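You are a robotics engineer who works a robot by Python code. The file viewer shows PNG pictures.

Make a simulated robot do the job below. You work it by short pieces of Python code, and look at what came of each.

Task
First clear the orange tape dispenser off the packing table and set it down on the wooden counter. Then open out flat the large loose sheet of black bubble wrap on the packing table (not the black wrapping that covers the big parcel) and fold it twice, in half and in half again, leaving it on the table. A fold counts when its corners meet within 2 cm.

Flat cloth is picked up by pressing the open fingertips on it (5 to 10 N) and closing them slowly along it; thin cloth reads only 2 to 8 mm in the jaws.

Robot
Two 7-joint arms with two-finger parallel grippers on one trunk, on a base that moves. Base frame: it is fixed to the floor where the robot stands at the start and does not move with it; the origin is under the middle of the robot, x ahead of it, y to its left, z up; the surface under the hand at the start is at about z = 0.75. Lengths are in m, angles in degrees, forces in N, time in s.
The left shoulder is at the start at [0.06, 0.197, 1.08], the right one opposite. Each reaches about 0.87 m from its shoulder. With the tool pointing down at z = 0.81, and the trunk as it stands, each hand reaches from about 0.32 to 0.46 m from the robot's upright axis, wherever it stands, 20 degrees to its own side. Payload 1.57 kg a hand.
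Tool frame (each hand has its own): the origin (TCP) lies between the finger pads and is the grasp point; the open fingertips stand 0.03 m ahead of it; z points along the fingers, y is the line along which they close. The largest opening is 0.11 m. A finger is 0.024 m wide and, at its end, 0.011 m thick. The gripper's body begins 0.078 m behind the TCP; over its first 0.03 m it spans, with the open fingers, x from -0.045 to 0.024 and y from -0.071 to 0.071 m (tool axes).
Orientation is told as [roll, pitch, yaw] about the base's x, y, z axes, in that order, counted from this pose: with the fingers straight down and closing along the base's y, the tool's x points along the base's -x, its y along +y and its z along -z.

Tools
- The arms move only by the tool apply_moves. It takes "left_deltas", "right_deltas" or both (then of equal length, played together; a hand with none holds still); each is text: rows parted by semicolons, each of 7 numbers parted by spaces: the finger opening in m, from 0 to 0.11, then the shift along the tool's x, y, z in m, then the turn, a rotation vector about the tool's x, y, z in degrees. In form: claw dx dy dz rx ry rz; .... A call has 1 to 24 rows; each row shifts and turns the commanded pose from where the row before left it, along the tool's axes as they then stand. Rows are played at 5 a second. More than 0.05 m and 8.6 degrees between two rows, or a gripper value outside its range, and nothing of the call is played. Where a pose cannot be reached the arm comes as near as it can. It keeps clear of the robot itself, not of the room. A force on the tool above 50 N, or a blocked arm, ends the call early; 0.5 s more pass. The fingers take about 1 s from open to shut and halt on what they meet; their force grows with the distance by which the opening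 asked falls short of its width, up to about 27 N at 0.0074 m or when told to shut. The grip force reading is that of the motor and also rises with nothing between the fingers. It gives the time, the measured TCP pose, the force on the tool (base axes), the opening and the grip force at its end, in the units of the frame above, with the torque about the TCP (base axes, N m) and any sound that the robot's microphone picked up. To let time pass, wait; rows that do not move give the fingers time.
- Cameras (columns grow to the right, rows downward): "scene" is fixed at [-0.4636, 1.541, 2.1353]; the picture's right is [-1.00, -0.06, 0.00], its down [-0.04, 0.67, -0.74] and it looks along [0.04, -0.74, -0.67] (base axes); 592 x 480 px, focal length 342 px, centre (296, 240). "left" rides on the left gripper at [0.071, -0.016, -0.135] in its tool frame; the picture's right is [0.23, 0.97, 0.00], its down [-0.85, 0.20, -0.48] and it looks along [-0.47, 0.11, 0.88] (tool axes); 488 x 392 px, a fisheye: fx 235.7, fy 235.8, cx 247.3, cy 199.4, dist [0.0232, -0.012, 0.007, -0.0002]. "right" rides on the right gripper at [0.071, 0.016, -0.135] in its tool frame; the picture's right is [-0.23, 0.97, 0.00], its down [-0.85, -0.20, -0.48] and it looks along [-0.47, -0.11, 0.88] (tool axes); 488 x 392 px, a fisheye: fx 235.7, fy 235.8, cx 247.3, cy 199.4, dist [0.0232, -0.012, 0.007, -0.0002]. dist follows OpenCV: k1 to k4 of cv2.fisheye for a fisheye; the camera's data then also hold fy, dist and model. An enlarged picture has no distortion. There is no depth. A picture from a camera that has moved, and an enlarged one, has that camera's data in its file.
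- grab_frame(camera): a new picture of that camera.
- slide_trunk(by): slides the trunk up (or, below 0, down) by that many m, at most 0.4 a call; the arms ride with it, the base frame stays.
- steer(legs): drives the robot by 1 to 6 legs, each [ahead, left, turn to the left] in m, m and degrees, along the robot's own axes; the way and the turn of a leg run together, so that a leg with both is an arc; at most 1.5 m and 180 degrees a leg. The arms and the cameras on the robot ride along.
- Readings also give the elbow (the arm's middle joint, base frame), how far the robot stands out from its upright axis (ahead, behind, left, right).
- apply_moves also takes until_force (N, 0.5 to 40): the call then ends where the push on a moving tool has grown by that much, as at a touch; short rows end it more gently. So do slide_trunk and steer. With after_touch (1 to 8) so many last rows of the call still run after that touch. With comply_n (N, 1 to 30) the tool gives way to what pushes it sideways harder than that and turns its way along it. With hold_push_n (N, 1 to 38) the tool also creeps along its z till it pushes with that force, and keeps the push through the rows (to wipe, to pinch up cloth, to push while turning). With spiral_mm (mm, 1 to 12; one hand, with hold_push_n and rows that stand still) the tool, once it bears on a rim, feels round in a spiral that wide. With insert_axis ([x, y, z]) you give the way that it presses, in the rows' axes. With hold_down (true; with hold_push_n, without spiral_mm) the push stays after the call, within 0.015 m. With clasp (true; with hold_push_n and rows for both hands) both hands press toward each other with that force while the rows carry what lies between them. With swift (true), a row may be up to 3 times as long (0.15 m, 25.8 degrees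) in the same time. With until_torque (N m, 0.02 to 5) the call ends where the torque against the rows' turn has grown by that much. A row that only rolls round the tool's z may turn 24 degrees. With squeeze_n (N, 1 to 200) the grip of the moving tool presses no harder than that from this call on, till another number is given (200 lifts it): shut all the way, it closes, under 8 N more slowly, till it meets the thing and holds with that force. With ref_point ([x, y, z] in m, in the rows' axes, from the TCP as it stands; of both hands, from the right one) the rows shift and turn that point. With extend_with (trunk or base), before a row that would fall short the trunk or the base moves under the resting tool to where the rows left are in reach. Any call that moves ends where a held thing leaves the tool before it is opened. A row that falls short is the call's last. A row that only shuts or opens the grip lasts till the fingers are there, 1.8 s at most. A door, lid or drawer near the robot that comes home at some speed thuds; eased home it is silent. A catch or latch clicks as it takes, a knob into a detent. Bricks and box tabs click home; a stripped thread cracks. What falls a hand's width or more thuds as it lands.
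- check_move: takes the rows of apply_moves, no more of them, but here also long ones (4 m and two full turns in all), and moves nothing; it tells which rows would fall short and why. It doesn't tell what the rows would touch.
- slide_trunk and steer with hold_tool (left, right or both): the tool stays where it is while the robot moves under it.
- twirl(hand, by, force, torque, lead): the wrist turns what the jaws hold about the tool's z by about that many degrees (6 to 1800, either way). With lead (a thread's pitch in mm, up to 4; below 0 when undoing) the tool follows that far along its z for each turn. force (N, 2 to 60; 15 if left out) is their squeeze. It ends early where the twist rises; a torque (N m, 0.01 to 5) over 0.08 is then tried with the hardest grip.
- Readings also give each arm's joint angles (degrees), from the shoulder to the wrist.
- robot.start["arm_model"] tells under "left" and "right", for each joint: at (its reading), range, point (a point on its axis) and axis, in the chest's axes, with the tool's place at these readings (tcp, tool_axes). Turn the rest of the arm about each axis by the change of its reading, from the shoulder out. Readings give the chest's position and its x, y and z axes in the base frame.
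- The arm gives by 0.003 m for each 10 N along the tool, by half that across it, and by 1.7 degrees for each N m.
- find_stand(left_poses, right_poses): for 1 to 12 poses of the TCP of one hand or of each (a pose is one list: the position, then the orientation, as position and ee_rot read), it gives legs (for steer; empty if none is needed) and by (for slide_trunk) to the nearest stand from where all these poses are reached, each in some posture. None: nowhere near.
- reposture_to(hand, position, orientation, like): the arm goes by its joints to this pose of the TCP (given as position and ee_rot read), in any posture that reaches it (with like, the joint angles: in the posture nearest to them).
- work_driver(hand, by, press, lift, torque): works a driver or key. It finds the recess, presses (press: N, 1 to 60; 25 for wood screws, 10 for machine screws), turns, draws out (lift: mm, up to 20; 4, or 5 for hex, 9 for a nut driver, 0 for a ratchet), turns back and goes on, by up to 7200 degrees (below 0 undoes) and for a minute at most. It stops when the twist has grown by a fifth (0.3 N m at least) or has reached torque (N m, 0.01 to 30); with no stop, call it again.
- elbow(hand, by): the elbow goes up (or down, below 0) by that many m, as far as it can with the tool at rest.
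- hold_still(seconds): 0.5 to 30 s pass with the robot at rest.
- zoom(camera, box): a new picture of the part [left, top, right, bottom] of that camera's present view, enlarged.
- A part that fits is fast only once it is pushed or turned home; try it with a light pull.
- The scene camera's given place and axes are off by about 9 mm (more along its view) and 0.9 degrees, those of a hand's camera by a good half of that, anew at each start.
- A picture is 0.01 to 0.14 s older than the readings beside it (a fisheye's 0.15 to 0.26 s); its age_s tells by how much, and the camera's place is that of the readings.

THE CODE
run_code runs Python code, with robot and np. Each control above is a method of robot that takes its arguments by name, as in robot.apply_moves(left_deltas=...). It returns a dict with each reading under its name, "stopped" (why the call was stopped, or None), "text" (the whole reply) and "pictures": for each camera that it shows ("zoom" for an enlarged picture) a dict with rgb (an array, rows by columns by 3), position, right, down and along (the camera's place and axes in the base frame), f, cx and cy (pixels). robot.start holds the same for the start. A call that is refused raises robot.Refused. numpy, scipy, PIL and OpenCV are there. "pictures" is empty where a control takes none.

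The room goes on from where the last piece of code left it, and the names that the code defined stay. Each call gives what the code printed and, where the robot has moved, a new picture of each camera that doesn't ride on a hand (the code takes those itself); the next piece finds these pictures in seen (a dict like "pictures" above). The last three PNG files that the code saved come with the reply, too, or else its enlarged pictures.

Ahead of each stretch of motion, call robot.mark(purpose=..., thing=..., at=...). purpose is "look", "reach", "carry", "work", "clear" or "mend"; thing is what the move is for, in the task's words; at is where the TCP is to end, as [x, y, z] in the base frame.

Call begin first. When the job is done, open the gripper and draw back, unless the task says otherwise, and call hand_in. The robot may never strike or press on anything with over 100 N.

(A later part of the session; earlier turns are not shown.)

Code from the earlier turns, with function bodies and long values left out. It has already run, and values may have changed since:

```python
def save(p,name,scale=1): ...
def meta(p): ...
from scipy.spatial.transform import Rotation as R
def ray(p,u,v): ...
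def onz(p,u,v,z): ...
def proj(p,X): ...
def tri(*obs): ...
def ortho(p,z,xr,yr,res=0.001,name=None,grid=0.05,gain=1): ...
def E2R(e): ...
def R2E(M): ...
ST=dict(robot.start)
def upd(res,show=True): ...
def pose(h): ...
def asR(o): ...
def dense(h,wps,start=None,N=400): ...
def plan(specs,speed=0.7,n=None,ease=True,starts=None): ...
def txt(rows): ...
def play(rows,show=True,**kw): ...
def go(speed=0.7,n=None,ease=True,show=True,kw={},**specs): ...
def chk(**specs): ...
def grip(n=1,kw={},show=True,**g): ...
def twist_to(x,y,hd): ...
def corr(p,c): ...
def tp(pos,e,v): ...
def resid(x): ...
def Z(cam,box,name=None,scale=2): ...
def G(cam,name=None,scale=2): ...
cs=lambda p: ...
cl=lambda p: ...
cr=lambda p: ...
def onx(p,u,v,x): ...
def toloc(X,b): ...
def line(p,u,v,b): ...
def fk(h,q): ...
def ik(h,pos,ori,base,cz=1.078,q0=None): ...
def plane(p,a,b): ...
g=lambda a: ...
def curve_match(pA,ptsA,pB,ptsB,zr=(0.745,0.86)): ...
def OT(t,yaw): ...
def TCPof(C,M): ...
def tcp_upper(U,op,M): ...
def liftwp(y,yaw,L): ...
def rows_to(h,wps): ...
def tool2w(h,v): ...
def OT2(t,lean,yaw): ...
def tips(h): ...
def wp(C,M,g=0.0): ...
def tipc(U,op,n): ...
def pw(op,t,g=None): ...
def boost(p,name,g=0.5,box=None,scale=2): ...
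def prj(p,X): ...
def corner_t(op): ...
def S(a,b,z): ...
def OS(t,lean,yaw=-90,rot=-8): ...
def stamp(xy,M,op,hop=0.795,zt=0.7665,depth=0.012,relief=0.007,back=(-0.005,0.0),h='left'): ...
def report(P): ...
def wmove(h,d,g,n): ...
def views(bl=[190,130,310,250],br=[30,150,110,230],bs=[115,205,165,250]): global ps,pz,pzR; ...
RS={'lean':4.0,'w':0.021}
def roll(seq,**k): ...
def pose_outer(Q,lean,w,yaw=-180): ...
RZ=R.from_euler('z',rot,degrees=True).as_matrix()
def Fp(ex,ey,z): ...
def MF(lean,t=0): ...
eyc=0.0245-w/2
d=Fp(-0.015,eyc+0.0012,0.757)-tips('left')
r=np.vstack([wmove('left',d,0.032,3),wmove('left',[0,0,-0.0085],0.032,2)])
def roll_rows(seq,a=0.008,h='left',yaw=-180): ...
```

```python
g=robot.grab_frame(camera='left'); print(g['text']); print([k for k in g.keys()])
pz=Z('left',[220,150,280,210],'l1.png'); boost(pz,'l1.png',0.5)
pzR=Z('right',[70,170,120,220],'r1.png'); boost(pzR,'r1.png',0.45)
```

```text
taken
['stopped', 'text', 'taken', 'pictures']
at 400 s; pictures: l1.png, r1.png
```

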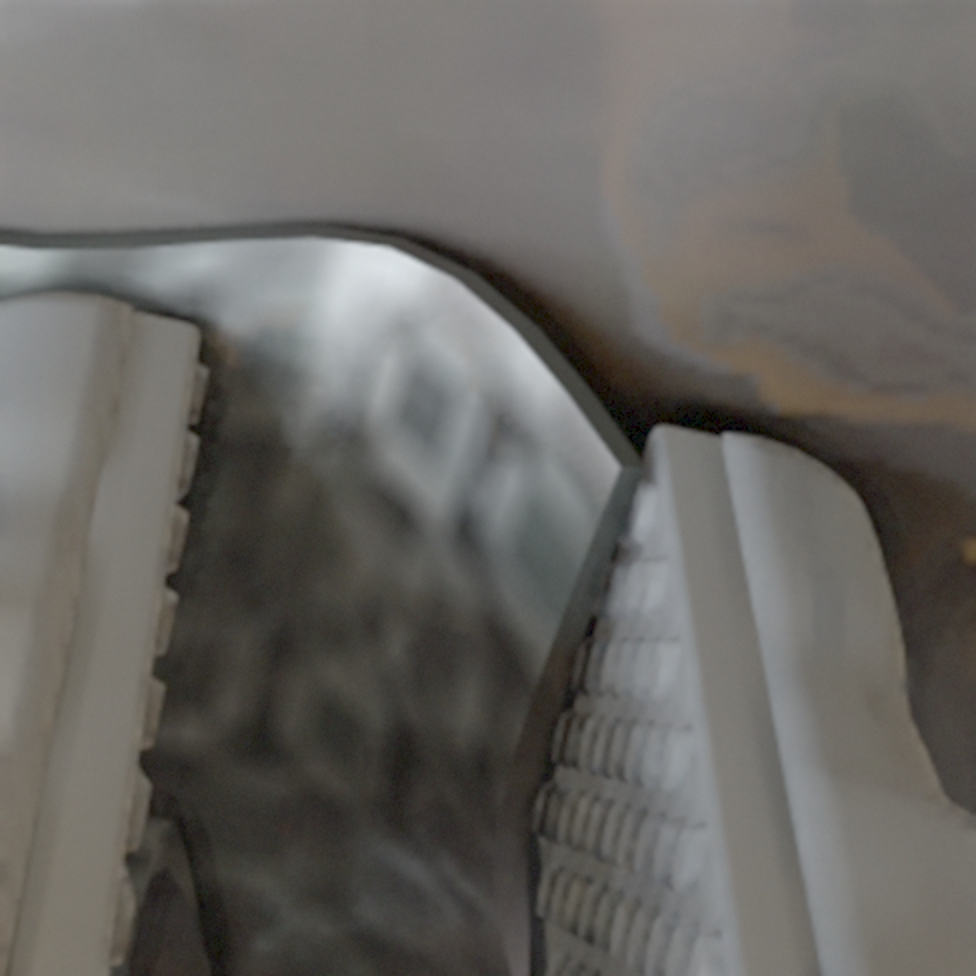

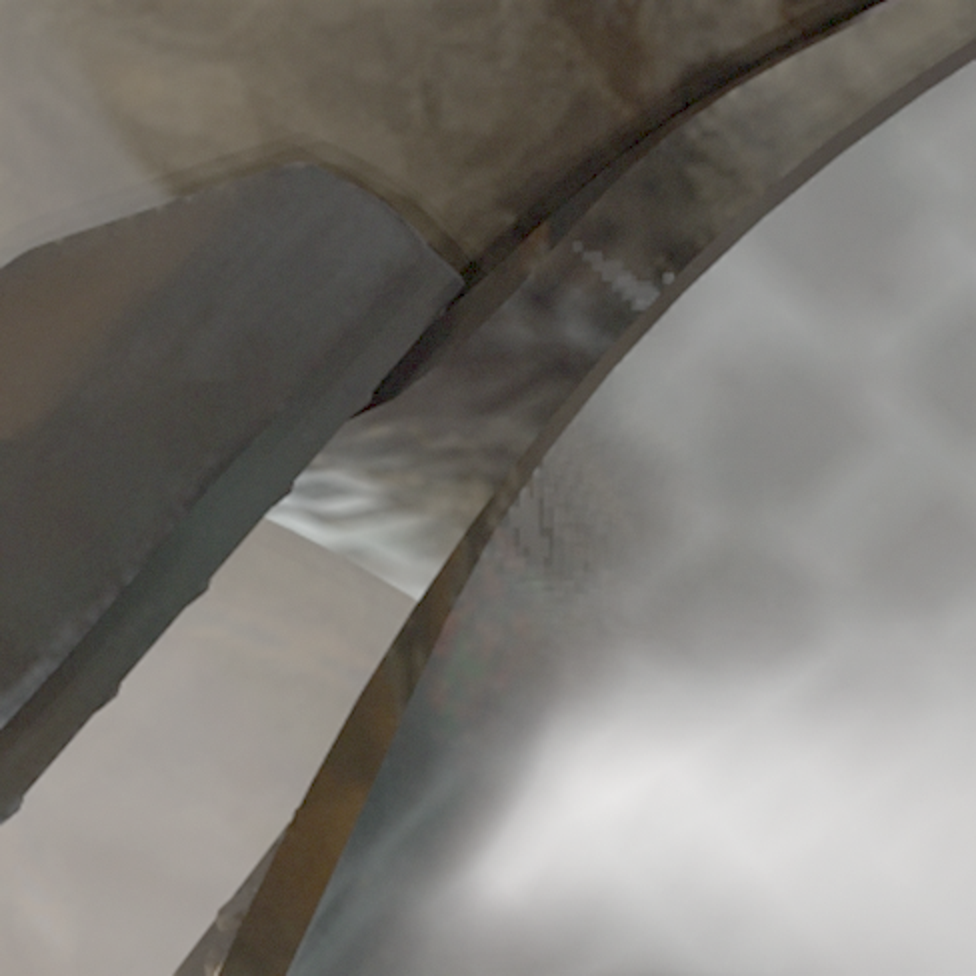

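```python
RS['lean'],RS['w']=-6.9,0.0215
seq=[(-7,0.0215,[0,0,-0.005]),(-12,0.018),(-17,0.015),(-21,0.012),(-23,0.009),(-23,0.009)]
rl=roll_rows(seq); rr=np.zeros((len(rl),7)); rr[:,0]=0.06; rr[0,1:4]=asR(pose('right')[1]).T@np.array([0,0,-0.005])
print(robot.check_move(left_deltas=txt(rl),right_deltas=txt(rr))['text'])
res=play({'left':rl,'right':rr}); RS['lean'],RS['w']=seq[-1][:2]
print(tips('left').round(4),ST['left_moment'])
views(bl=[205,140,295,230],br=[40,160,130,250])
```

```text
every row is in reach
t 401.7 stopped: None
  left [0.6044, 0.0586, 0.7866] [23.4, 0.9, -176.2] F [-0.8, -2.2, 14.9] op 0.0083 gf 0.0 q [32.2, 61.0, 48.1, 104.8, -37.2, 29.4, -147.0]
  right [0.4545, 0.0523, 0.7926] [-0.9, -6.1, 90.5] F [1.0, -0.8, 15.3] op 0.0592 gf 0.2 q [-2.5, 47.6, 43.6, 120.5, -60.0, 30.4, -1.2]
  base [0.1089, -0.0063, 0.1] chest [0.1081, -0.0096, 1.0807]
   ["left joints allow a turn about the tool's z of: [40.0, -360.0]", "right joints allow a turn about the tool's z of: [140.0, -180.0]", 'stops so far: 1']
[0.6056 0.0467 0.7591] [-0.04, 0.1, 0.03]
at 402 s; pictures: scene, l1.png, r1.png, s1.png
```

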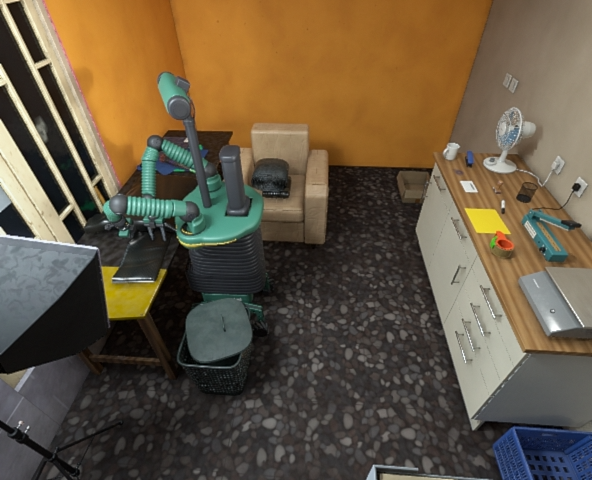

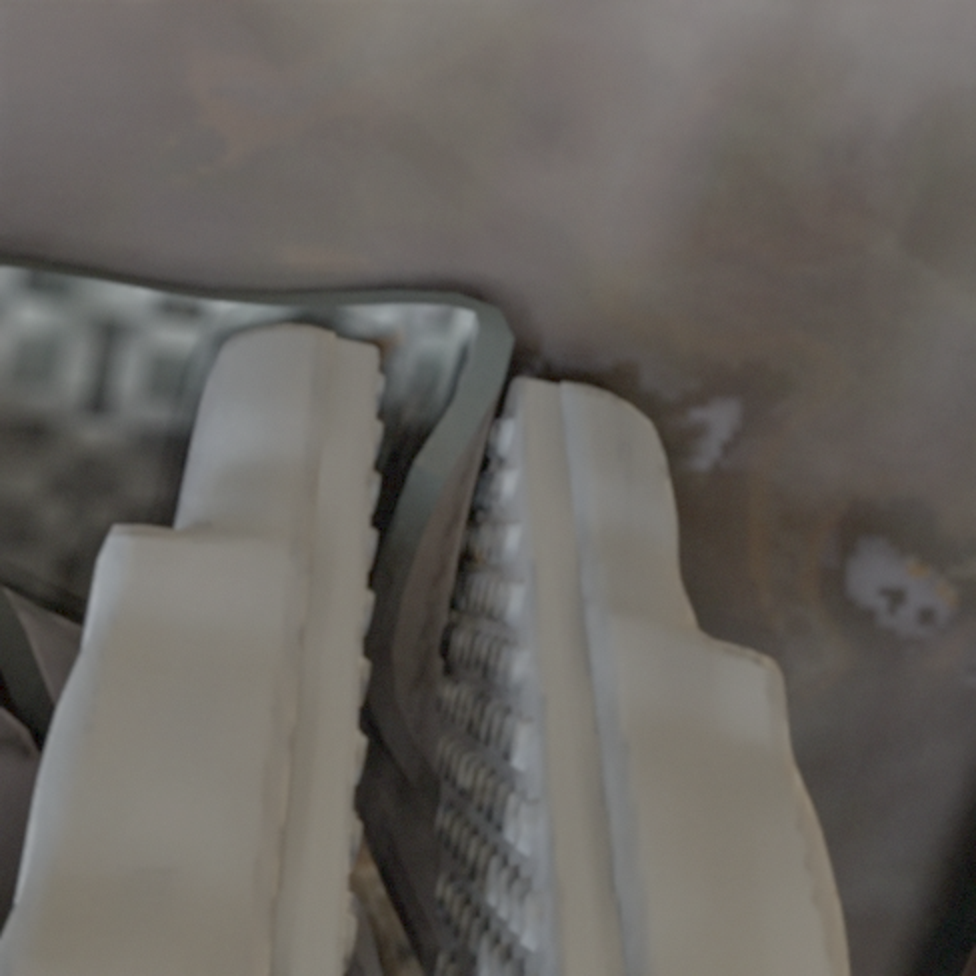

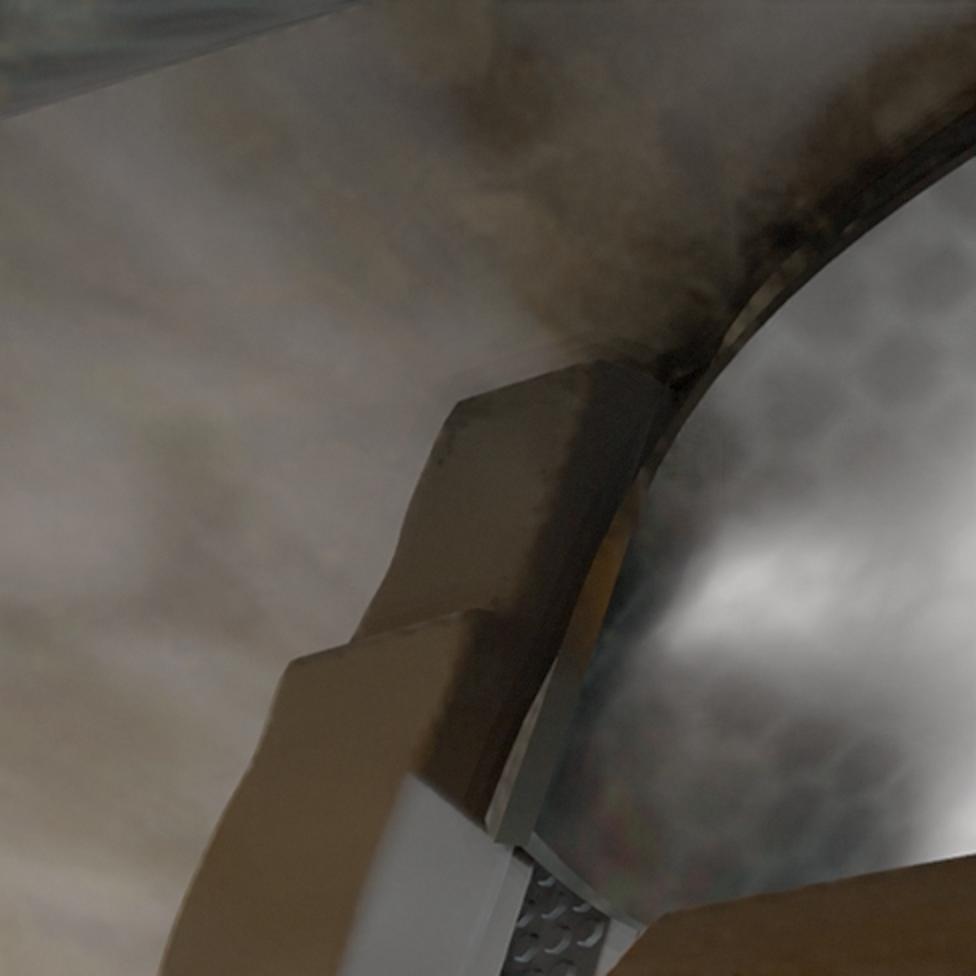

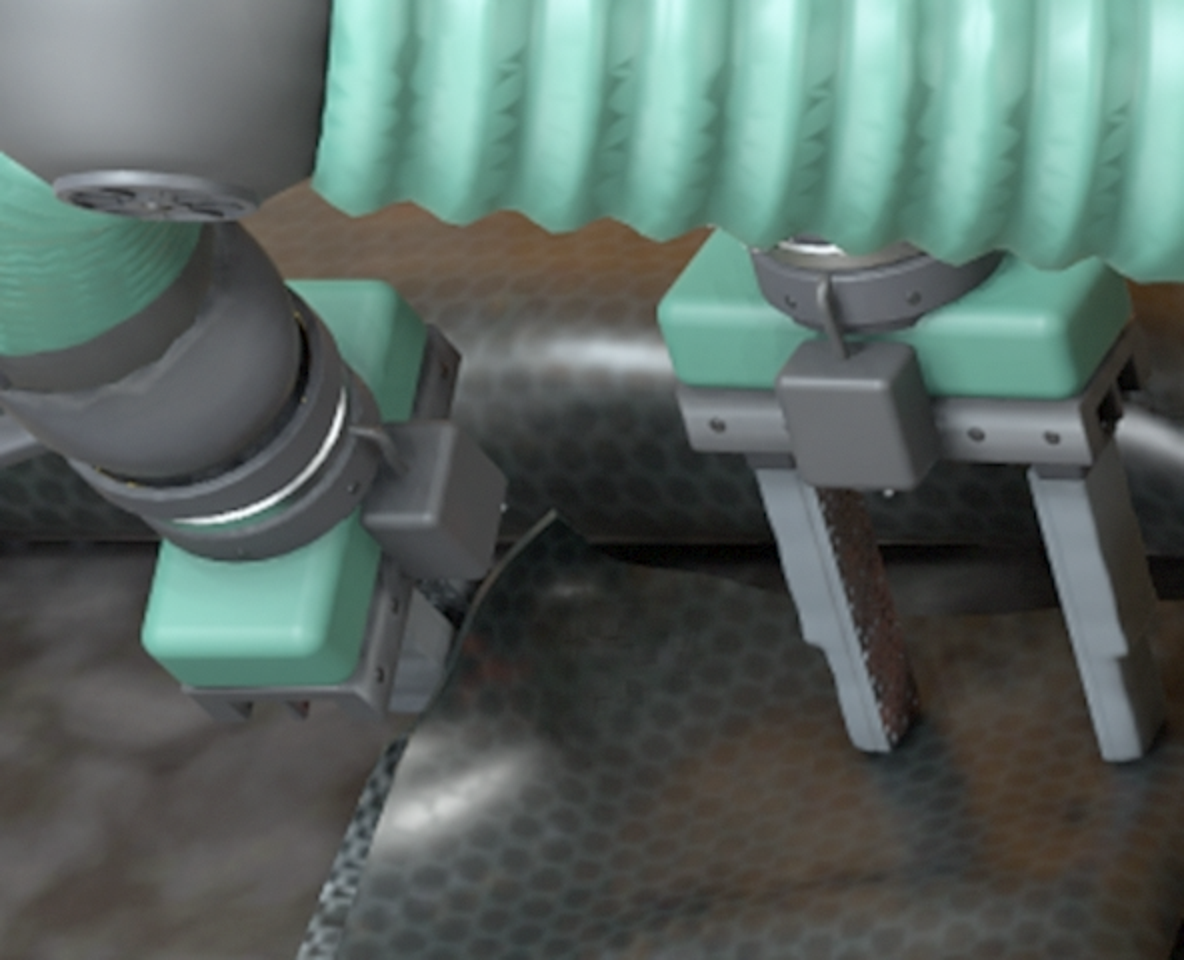

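```python
roll([(-19,0.016),(-12,0.024),(-5,0.031),(0,0.036,[0,0,0.003])])
views(bl=[190,130,310,250],br=[40,160,130,250])
```

```text
t 403.0 stopped: None
  left [0.6059, 0.0325, 0.7837] [-0.3, 0.4, -176.4] F [-1.3, -0.1, 4.7] op 0.0361 gf 0.2 q [4.7, 54.5, 33.4, 96.2, -42.2, 42.4, -126.4]
  right [0.4546, 0.0523, 0.7925] [-0.8, -6.1, 90.5] F [1.5, -2.1, 17.5] op 0.0593 gf 0.0 q [-2.5, 47.6, 43.7, 120.5, -59.9, 30.4, -1.2]
  base [0.1088, -0.0062, 0.1] chest [0.1089, -0.0102, 1.0806]
   ["left joints allow a turn about the tool's z of: [60.0, -200.0]", 'stops so far: 1']
[0.6061 0.0327 0.7537] [0.11, 0.0, -0.03]
at 403 s; pictures: scene, l1.png, r1.png, s1.png
```

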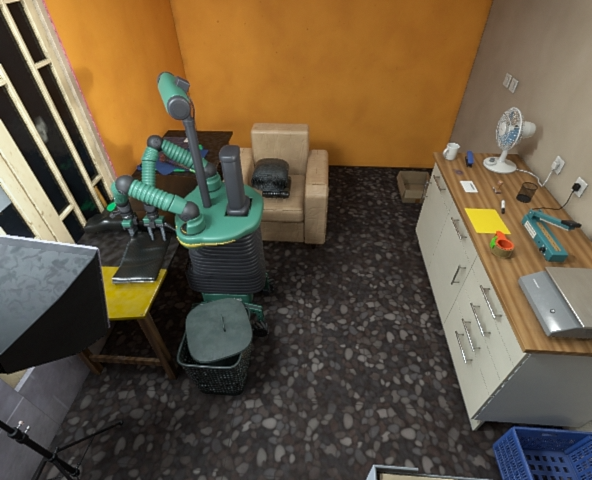

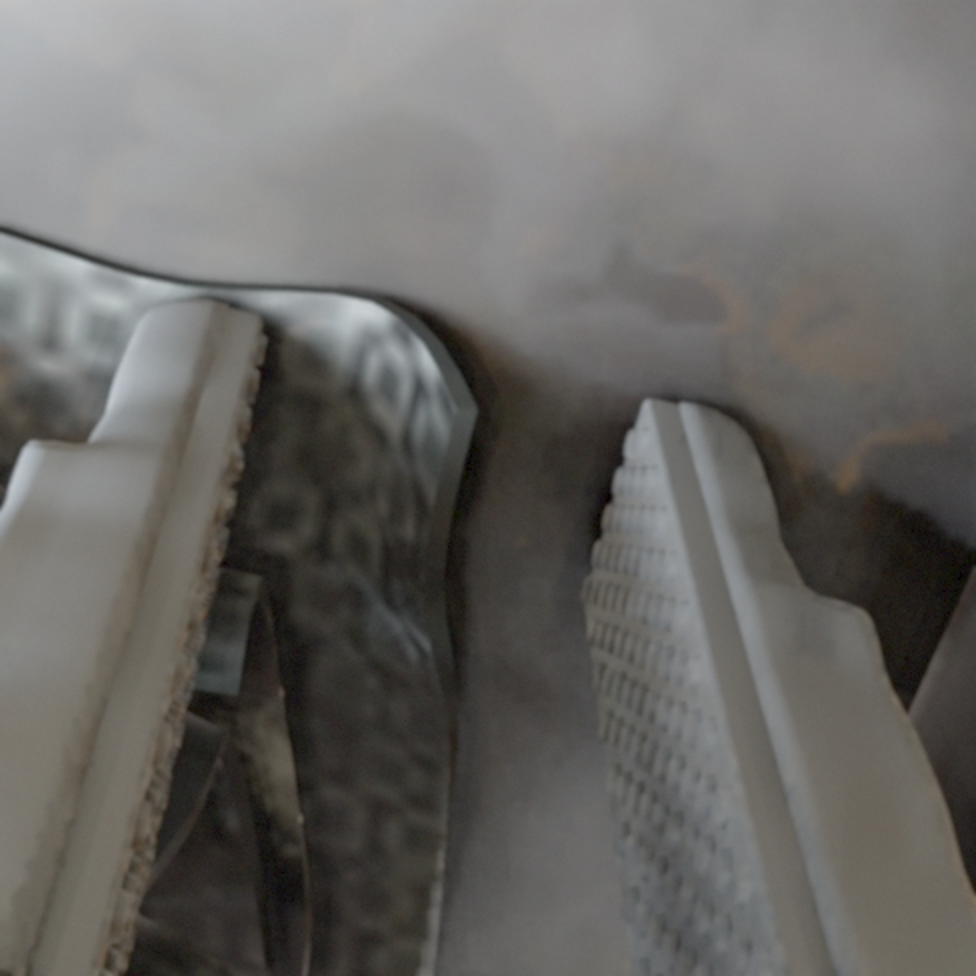

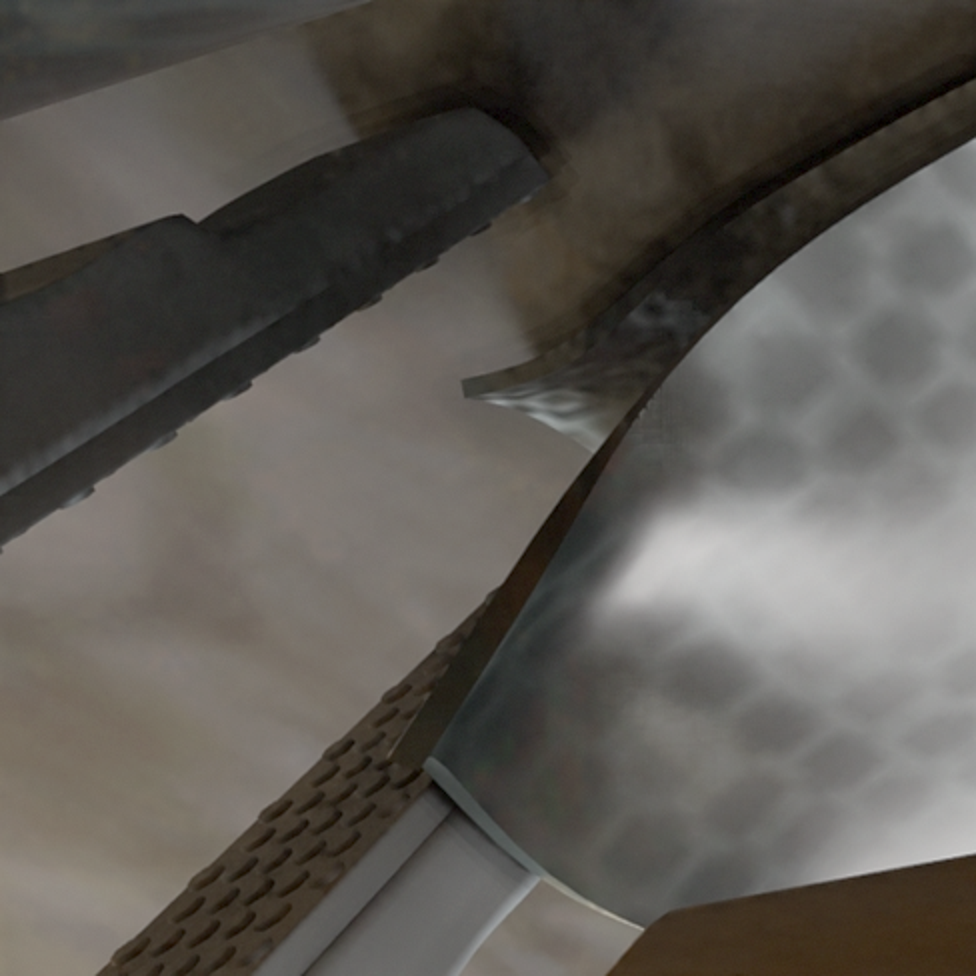

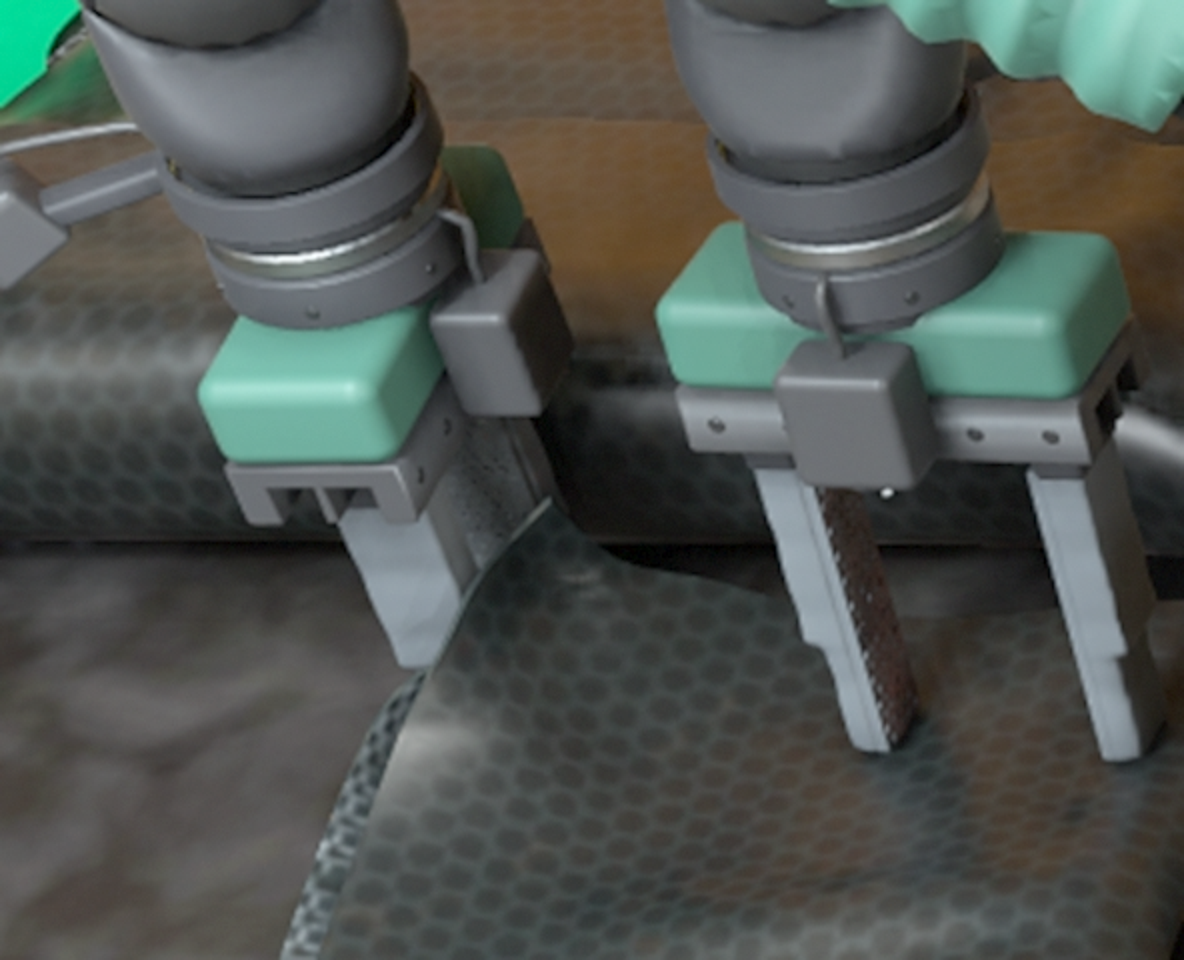

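```python
print('L1',tri((pz,468/2,410/2),(pzR,464/2,388/2)))
print('L2 tip left-cam',[onz(pz,262/2,576/2,z).round(4).tolist() for z in (0.757,0.765,0.77,0.775)])
pl=Z('left',[110,120,310,280],'l0.png'); boost(pl,'l0.png',0.45)
pl2=Z('left',[200,185,250,235],'l2.png'); boost(pl2,'l2.png',0.4)
```

```text
L1 (array([0.6163, 0.0326, 0.7619]), [0.0018, 0.0018])
L2 tip left-cam [[0.5919, 0.0447, 0.757], [0.5963, 0.0451, 0.765], [0.599, 0.0453, 0.77], [0.6018, 0.0455, 0.775]]
at 403 s; pictures: l0.png, l2.png
```

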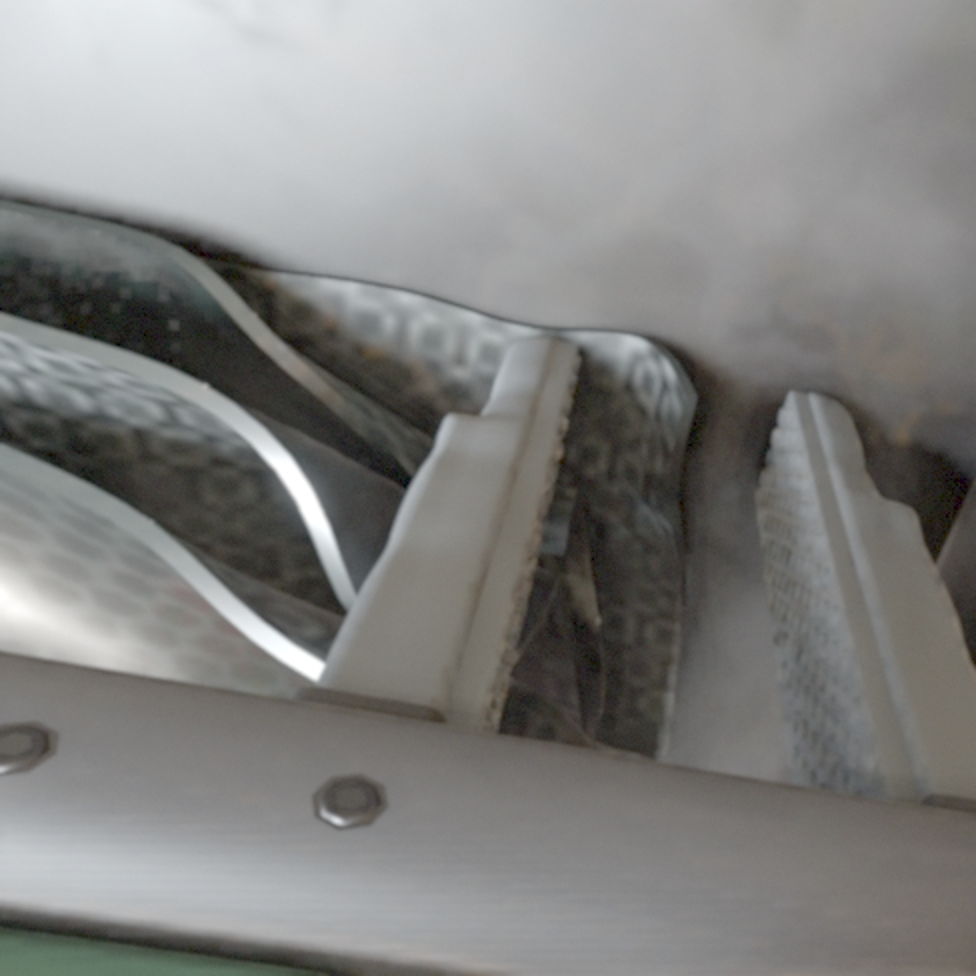

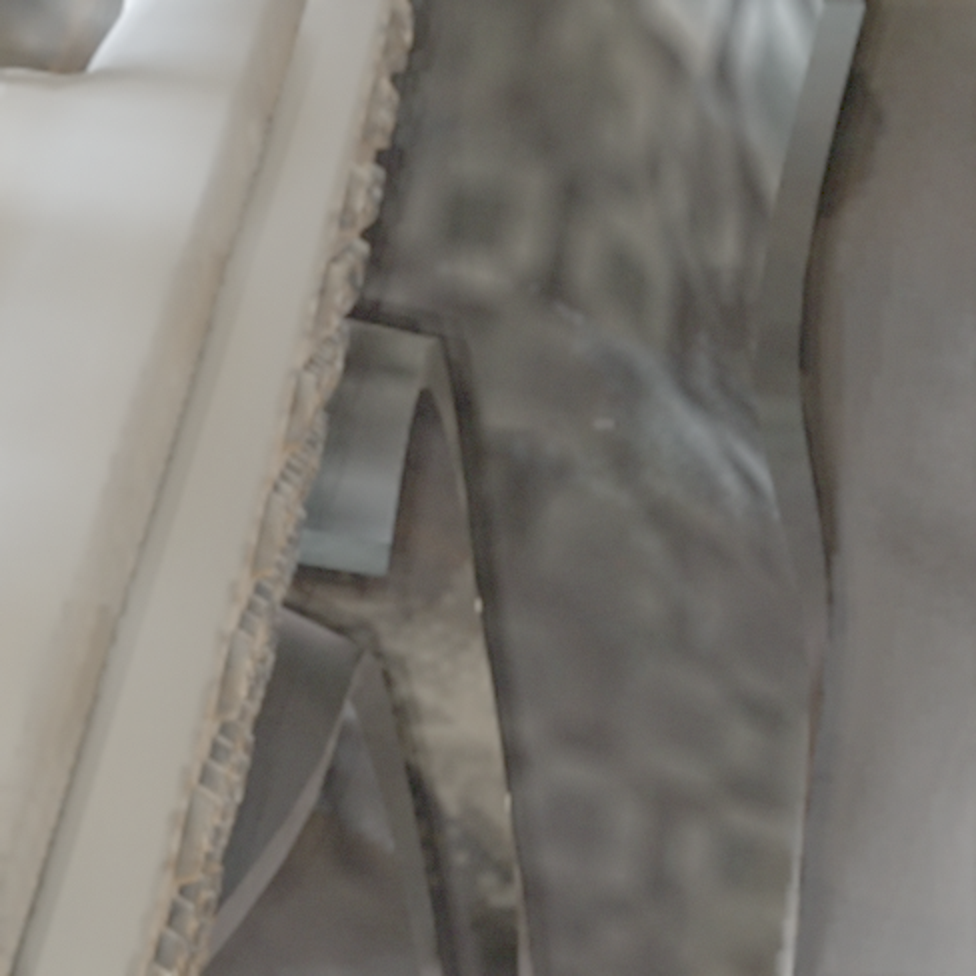

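```python
t0=tips('left')
W=[wp(t0+[0.001,0.001,0.008],MF(0),0.040),wp(t0+[0.016,0.002,0.011],MF(0),0.044),wp([0.645,0.038,0.772],MF(0,-2),0.055),wp([0.658,0.040,0.795],OT2(-5,0,-179),0.07)]
rows=plan({'left':W},speed=0.25,ease=False); print(len(rows['left']))
print(robot.check_move(left_deltas=txt(rows['left']))['text'])
robot.mark(purpose='clear',thing='bottom corner of the folded bubble wrap sheet',at=W[-1][0].round(3).tolist())
res=play(rows); print(tips('left').round(4))
views(bl=[200,170,280,250],br=[40,160,110,230])
```

```text
7
every row is in reach
t 405.5 stopped: None
  left [0.6589, 0.0398, 0.8221] [0.7, -4.9, -179.1] F [-0.1, 0.0, -0.1] op 0.07 gf 0.1 q [6.9, 60.5, 38.7, 76.2, -36.3, 60.5, -141.9]
  right [0.4547, 0.0523, 0.7925] [-0.7, -6.2, 90.3] F [-0.4, -0.8, 17.6] op 0.0596 gf 0.1 q [-2.5, 47.5, 43.7, 120.6, -59.9, 30.4, -1.1]
  base [0.1089, -0.0063, 0.1] chest [0.1086, -0.0096, 1.082]
   ["left joints allow a turn about the tool's z of: [40.0, -280.0]", 'stops so far: 1']
[0.6563 0.0394 0.7922]
at 406 s; pictures: scene, l1.png, r1.png, s1.png
```

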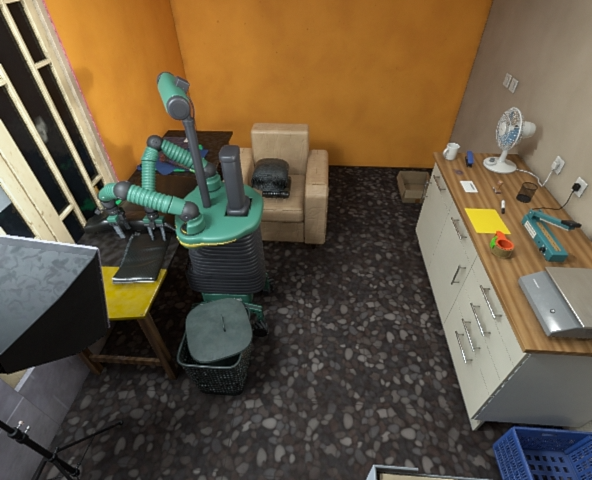

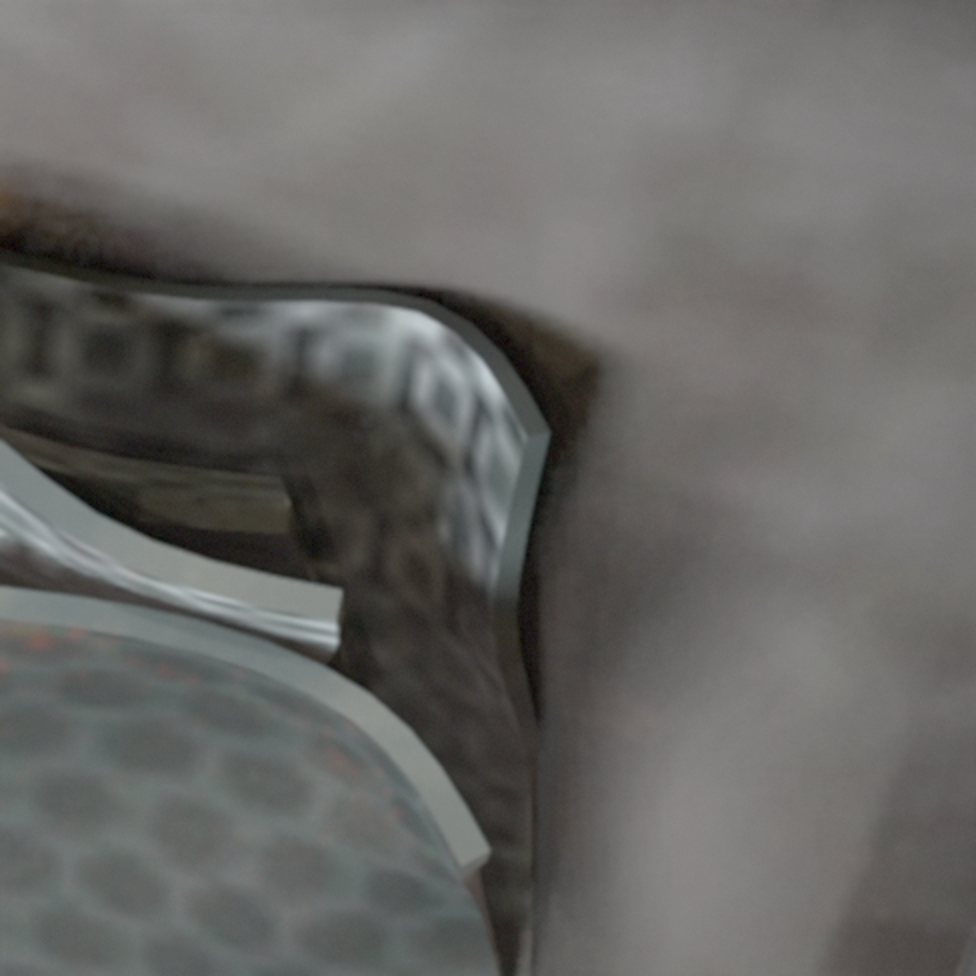

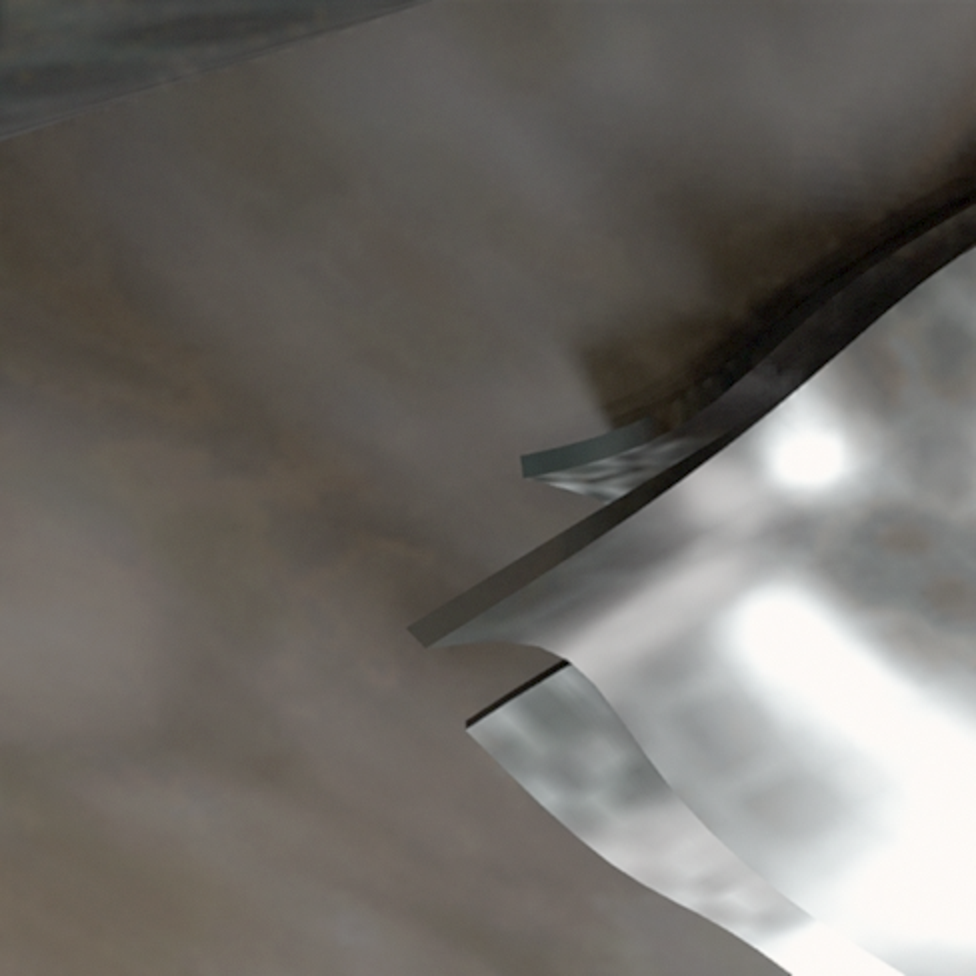

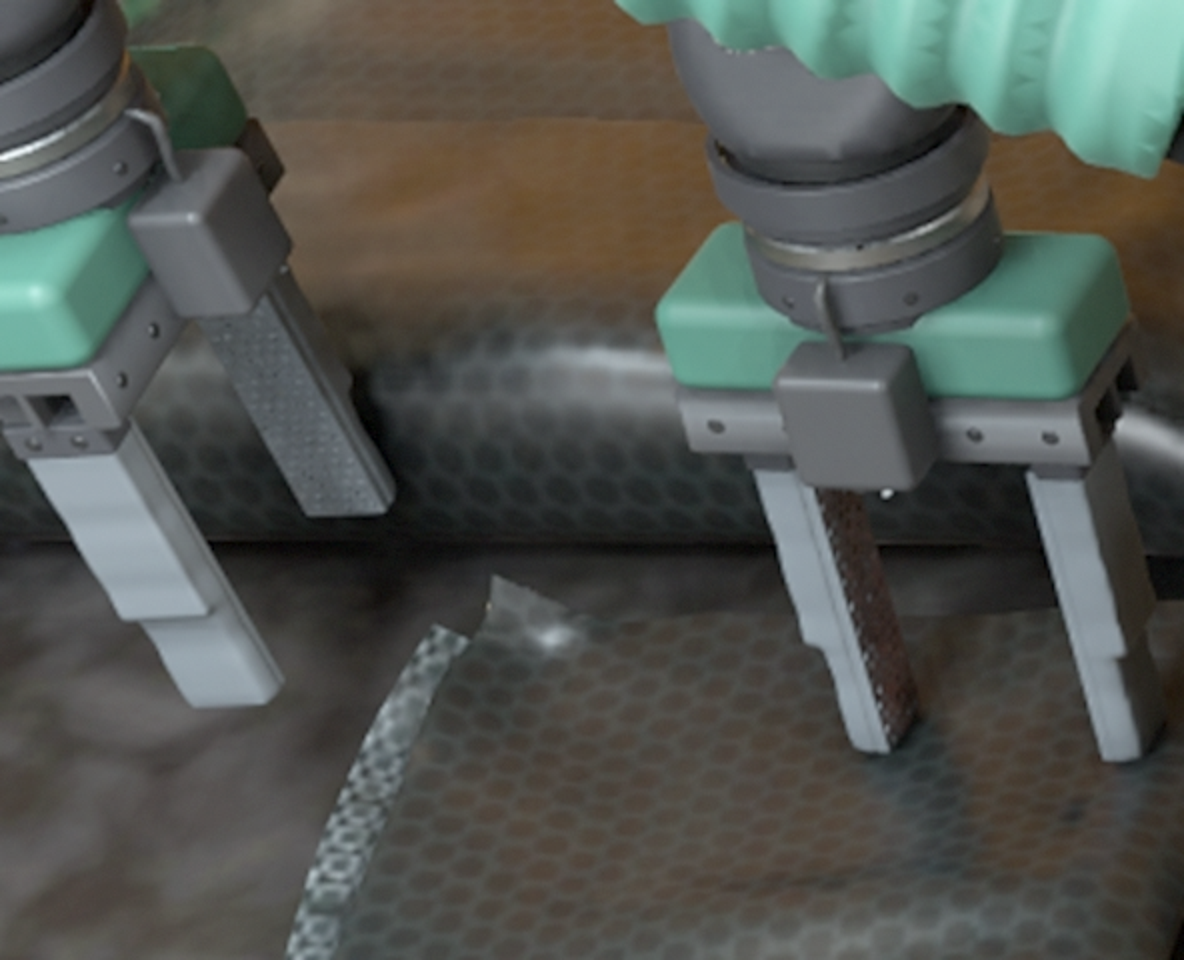

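```python
P={}
P['L1'],e=tri((pz,540/2,435/2),(pzR,522/2,467/2)); print(e)
P['L3'],e=tri((pz,340/2,606/2),(pzR,466/2,725/2)); print(e)
P['L4'],e=tri((pz,477/2,862/2),(pzR,417/2,637/2)); print(e)
print('L2',[onz(pz,289/2,518/2,z).round(4).tolist() for z in (0.76,0.765,0.77,0.775,0.78)])
report(P)
pzC=Z('left',[200,195,245,240],'l1.png'); boost(pzC,'l1.png',0.35)
pl=Z('left',[110,140,270,260],'l0.png'); boost(pl,'l0.png',0.45)
```

```text
[0.002, 0.002]
[0.0021, 0.0021]
[0.002, 0.002]
L2 [[0.6041, 0.047, 0.76], [0.6078, 0.0473, 0.765], [0.6116, 0.0475, 0.77], [0.6153, 0.0478, 0.775], [0.6191, 0.0481, 0.78]]
{'L1': [0.6181, 0.0309, 0.7621], 'L3': [0.6159, 0.0453, 0.7862], 'L4': [0.6012, 0.0313, 0.7944]}
L1 L3 [ 0.2 -1.4 -2.4] plane 1.46  3D 2.82
L1 L4 [ 1.7 -0.  -3.2] plane 1.69  3D 3.65
L3 L4 [ 1.5  1.4 -0.8] plane 2.03  3D 2.19
at 406 s; pictures: l1.png, l0.png
```

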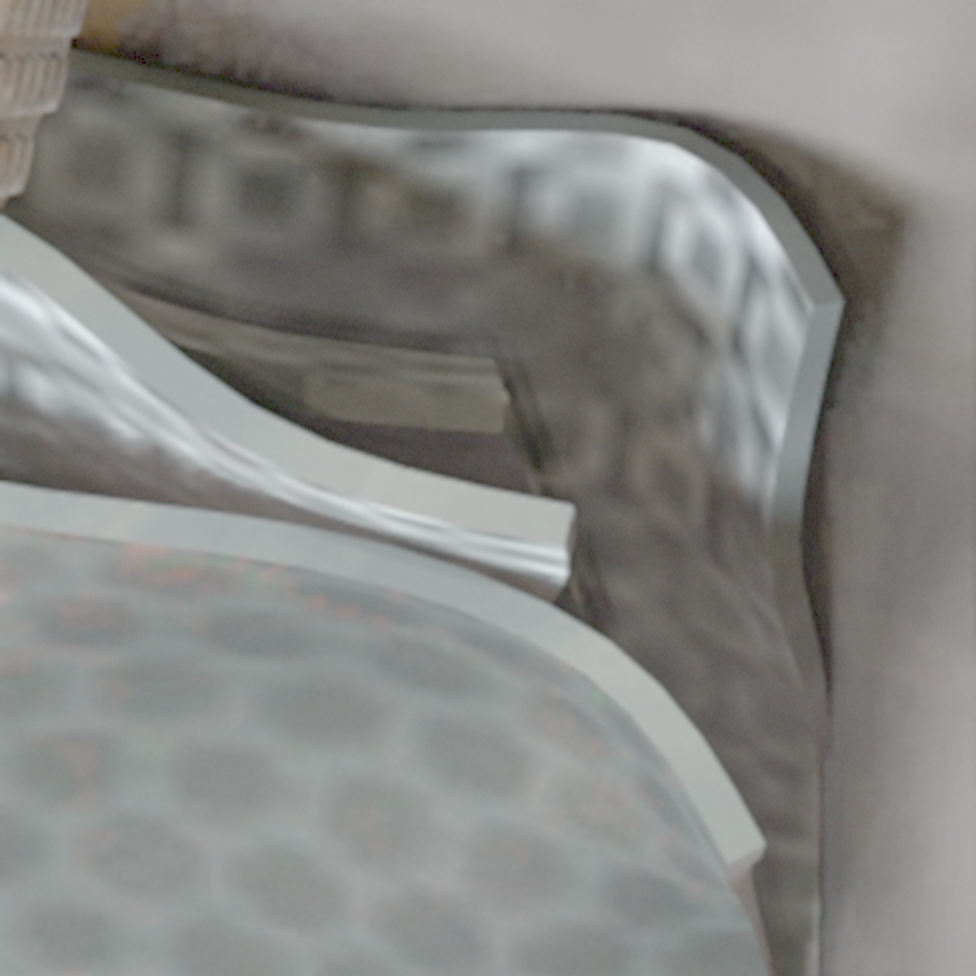

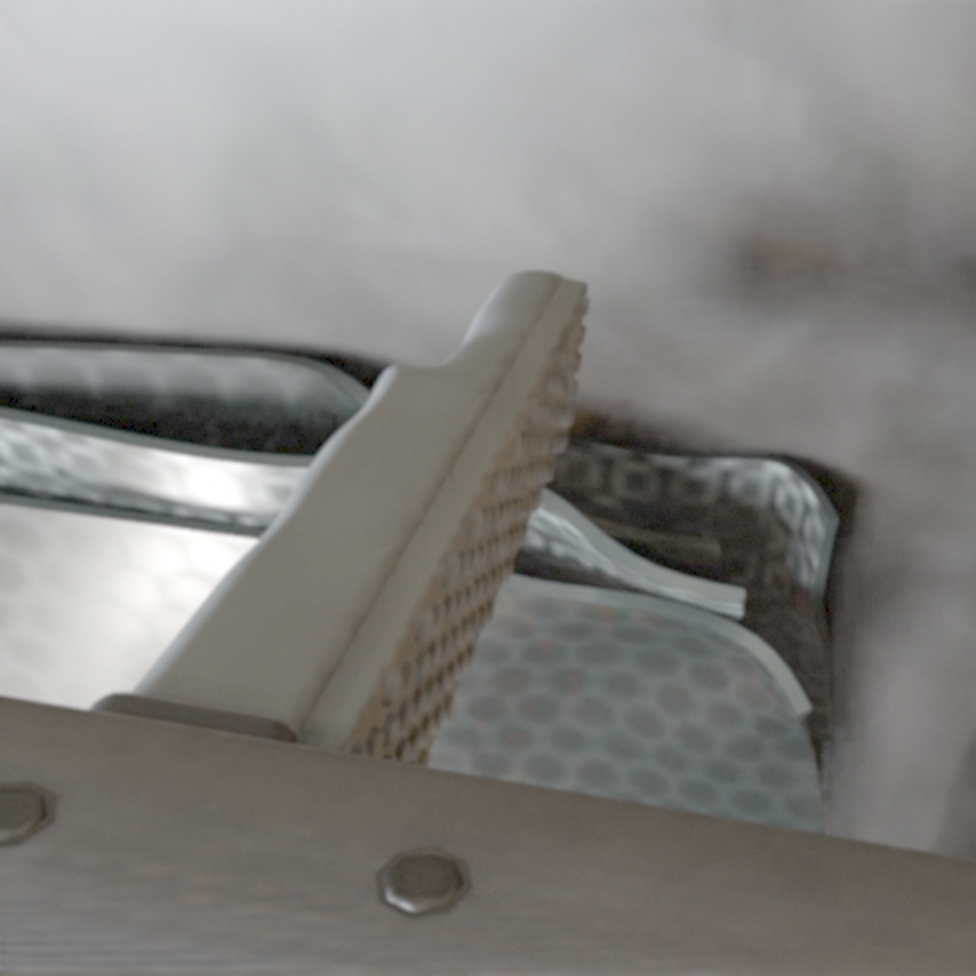

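```python
w=0.037; eyc=0.0145
W=[wp(Fp(0.028,eyc,0.772),MF(-2,-1),0.048),wp(Fp(0.018,eyc,0.7625),MF(-4),w),wp(Fp(0.006,eyc,0.761),MF(-4),w),wp(Fp(-0.002,eyc,0.7595),MF(-4),w),wp(Fp(-0.002,eyc,0.7505),MF(-4),w)]
rows=plan({'left':W},speed=0.2,ease=False); print(len(rows['left']))
print(robot.check_move(left_deltas=txt(rows['left']))['text'])
robot.mark(purpose='reach',thing='bottom corner of the folded bubble wrap sheet',at=W[-1][0].round(3).tolist())
res=play(rows); print(tips('left').round(4),ST['left_moment'])
views(bl=[180,130,310,260],br=[40,160,120,240])
```

```text
8
every row is in reach
t 407.5 stopped: None
  left [0.6197, 0.0435, 0.7849] [3.7, 0.1, -175.8] F [2.4, 1.0, 11.5] op 0.0367 gf 0.1 q [9.3, 55.8, 35.4, 94.8, -40.2, 41.1, -131.5]
  right [0.4545, 0.0523, 0.7926] [-0.9, -6.2, 90.3] F [0.9, -1.5, 16.3] op 0.0596 gf 0.1 q [-2.5, 47.6, 43.6, 120.6, -60.0, 30.4, -1.1]
  base [0.109, -0.0063, 0.1] chest [0.1073, -0.0104, 1.0806]
   ["left joints allow a turn about the tool's z of: [50.0, -240.0]", 'stops so far: 1']
[0.6199 0.0416 0.755 ] [0.29, 0.06, -0.07]
at 407 s; pictures: scene, l1.png, r1.png, s1.png
```

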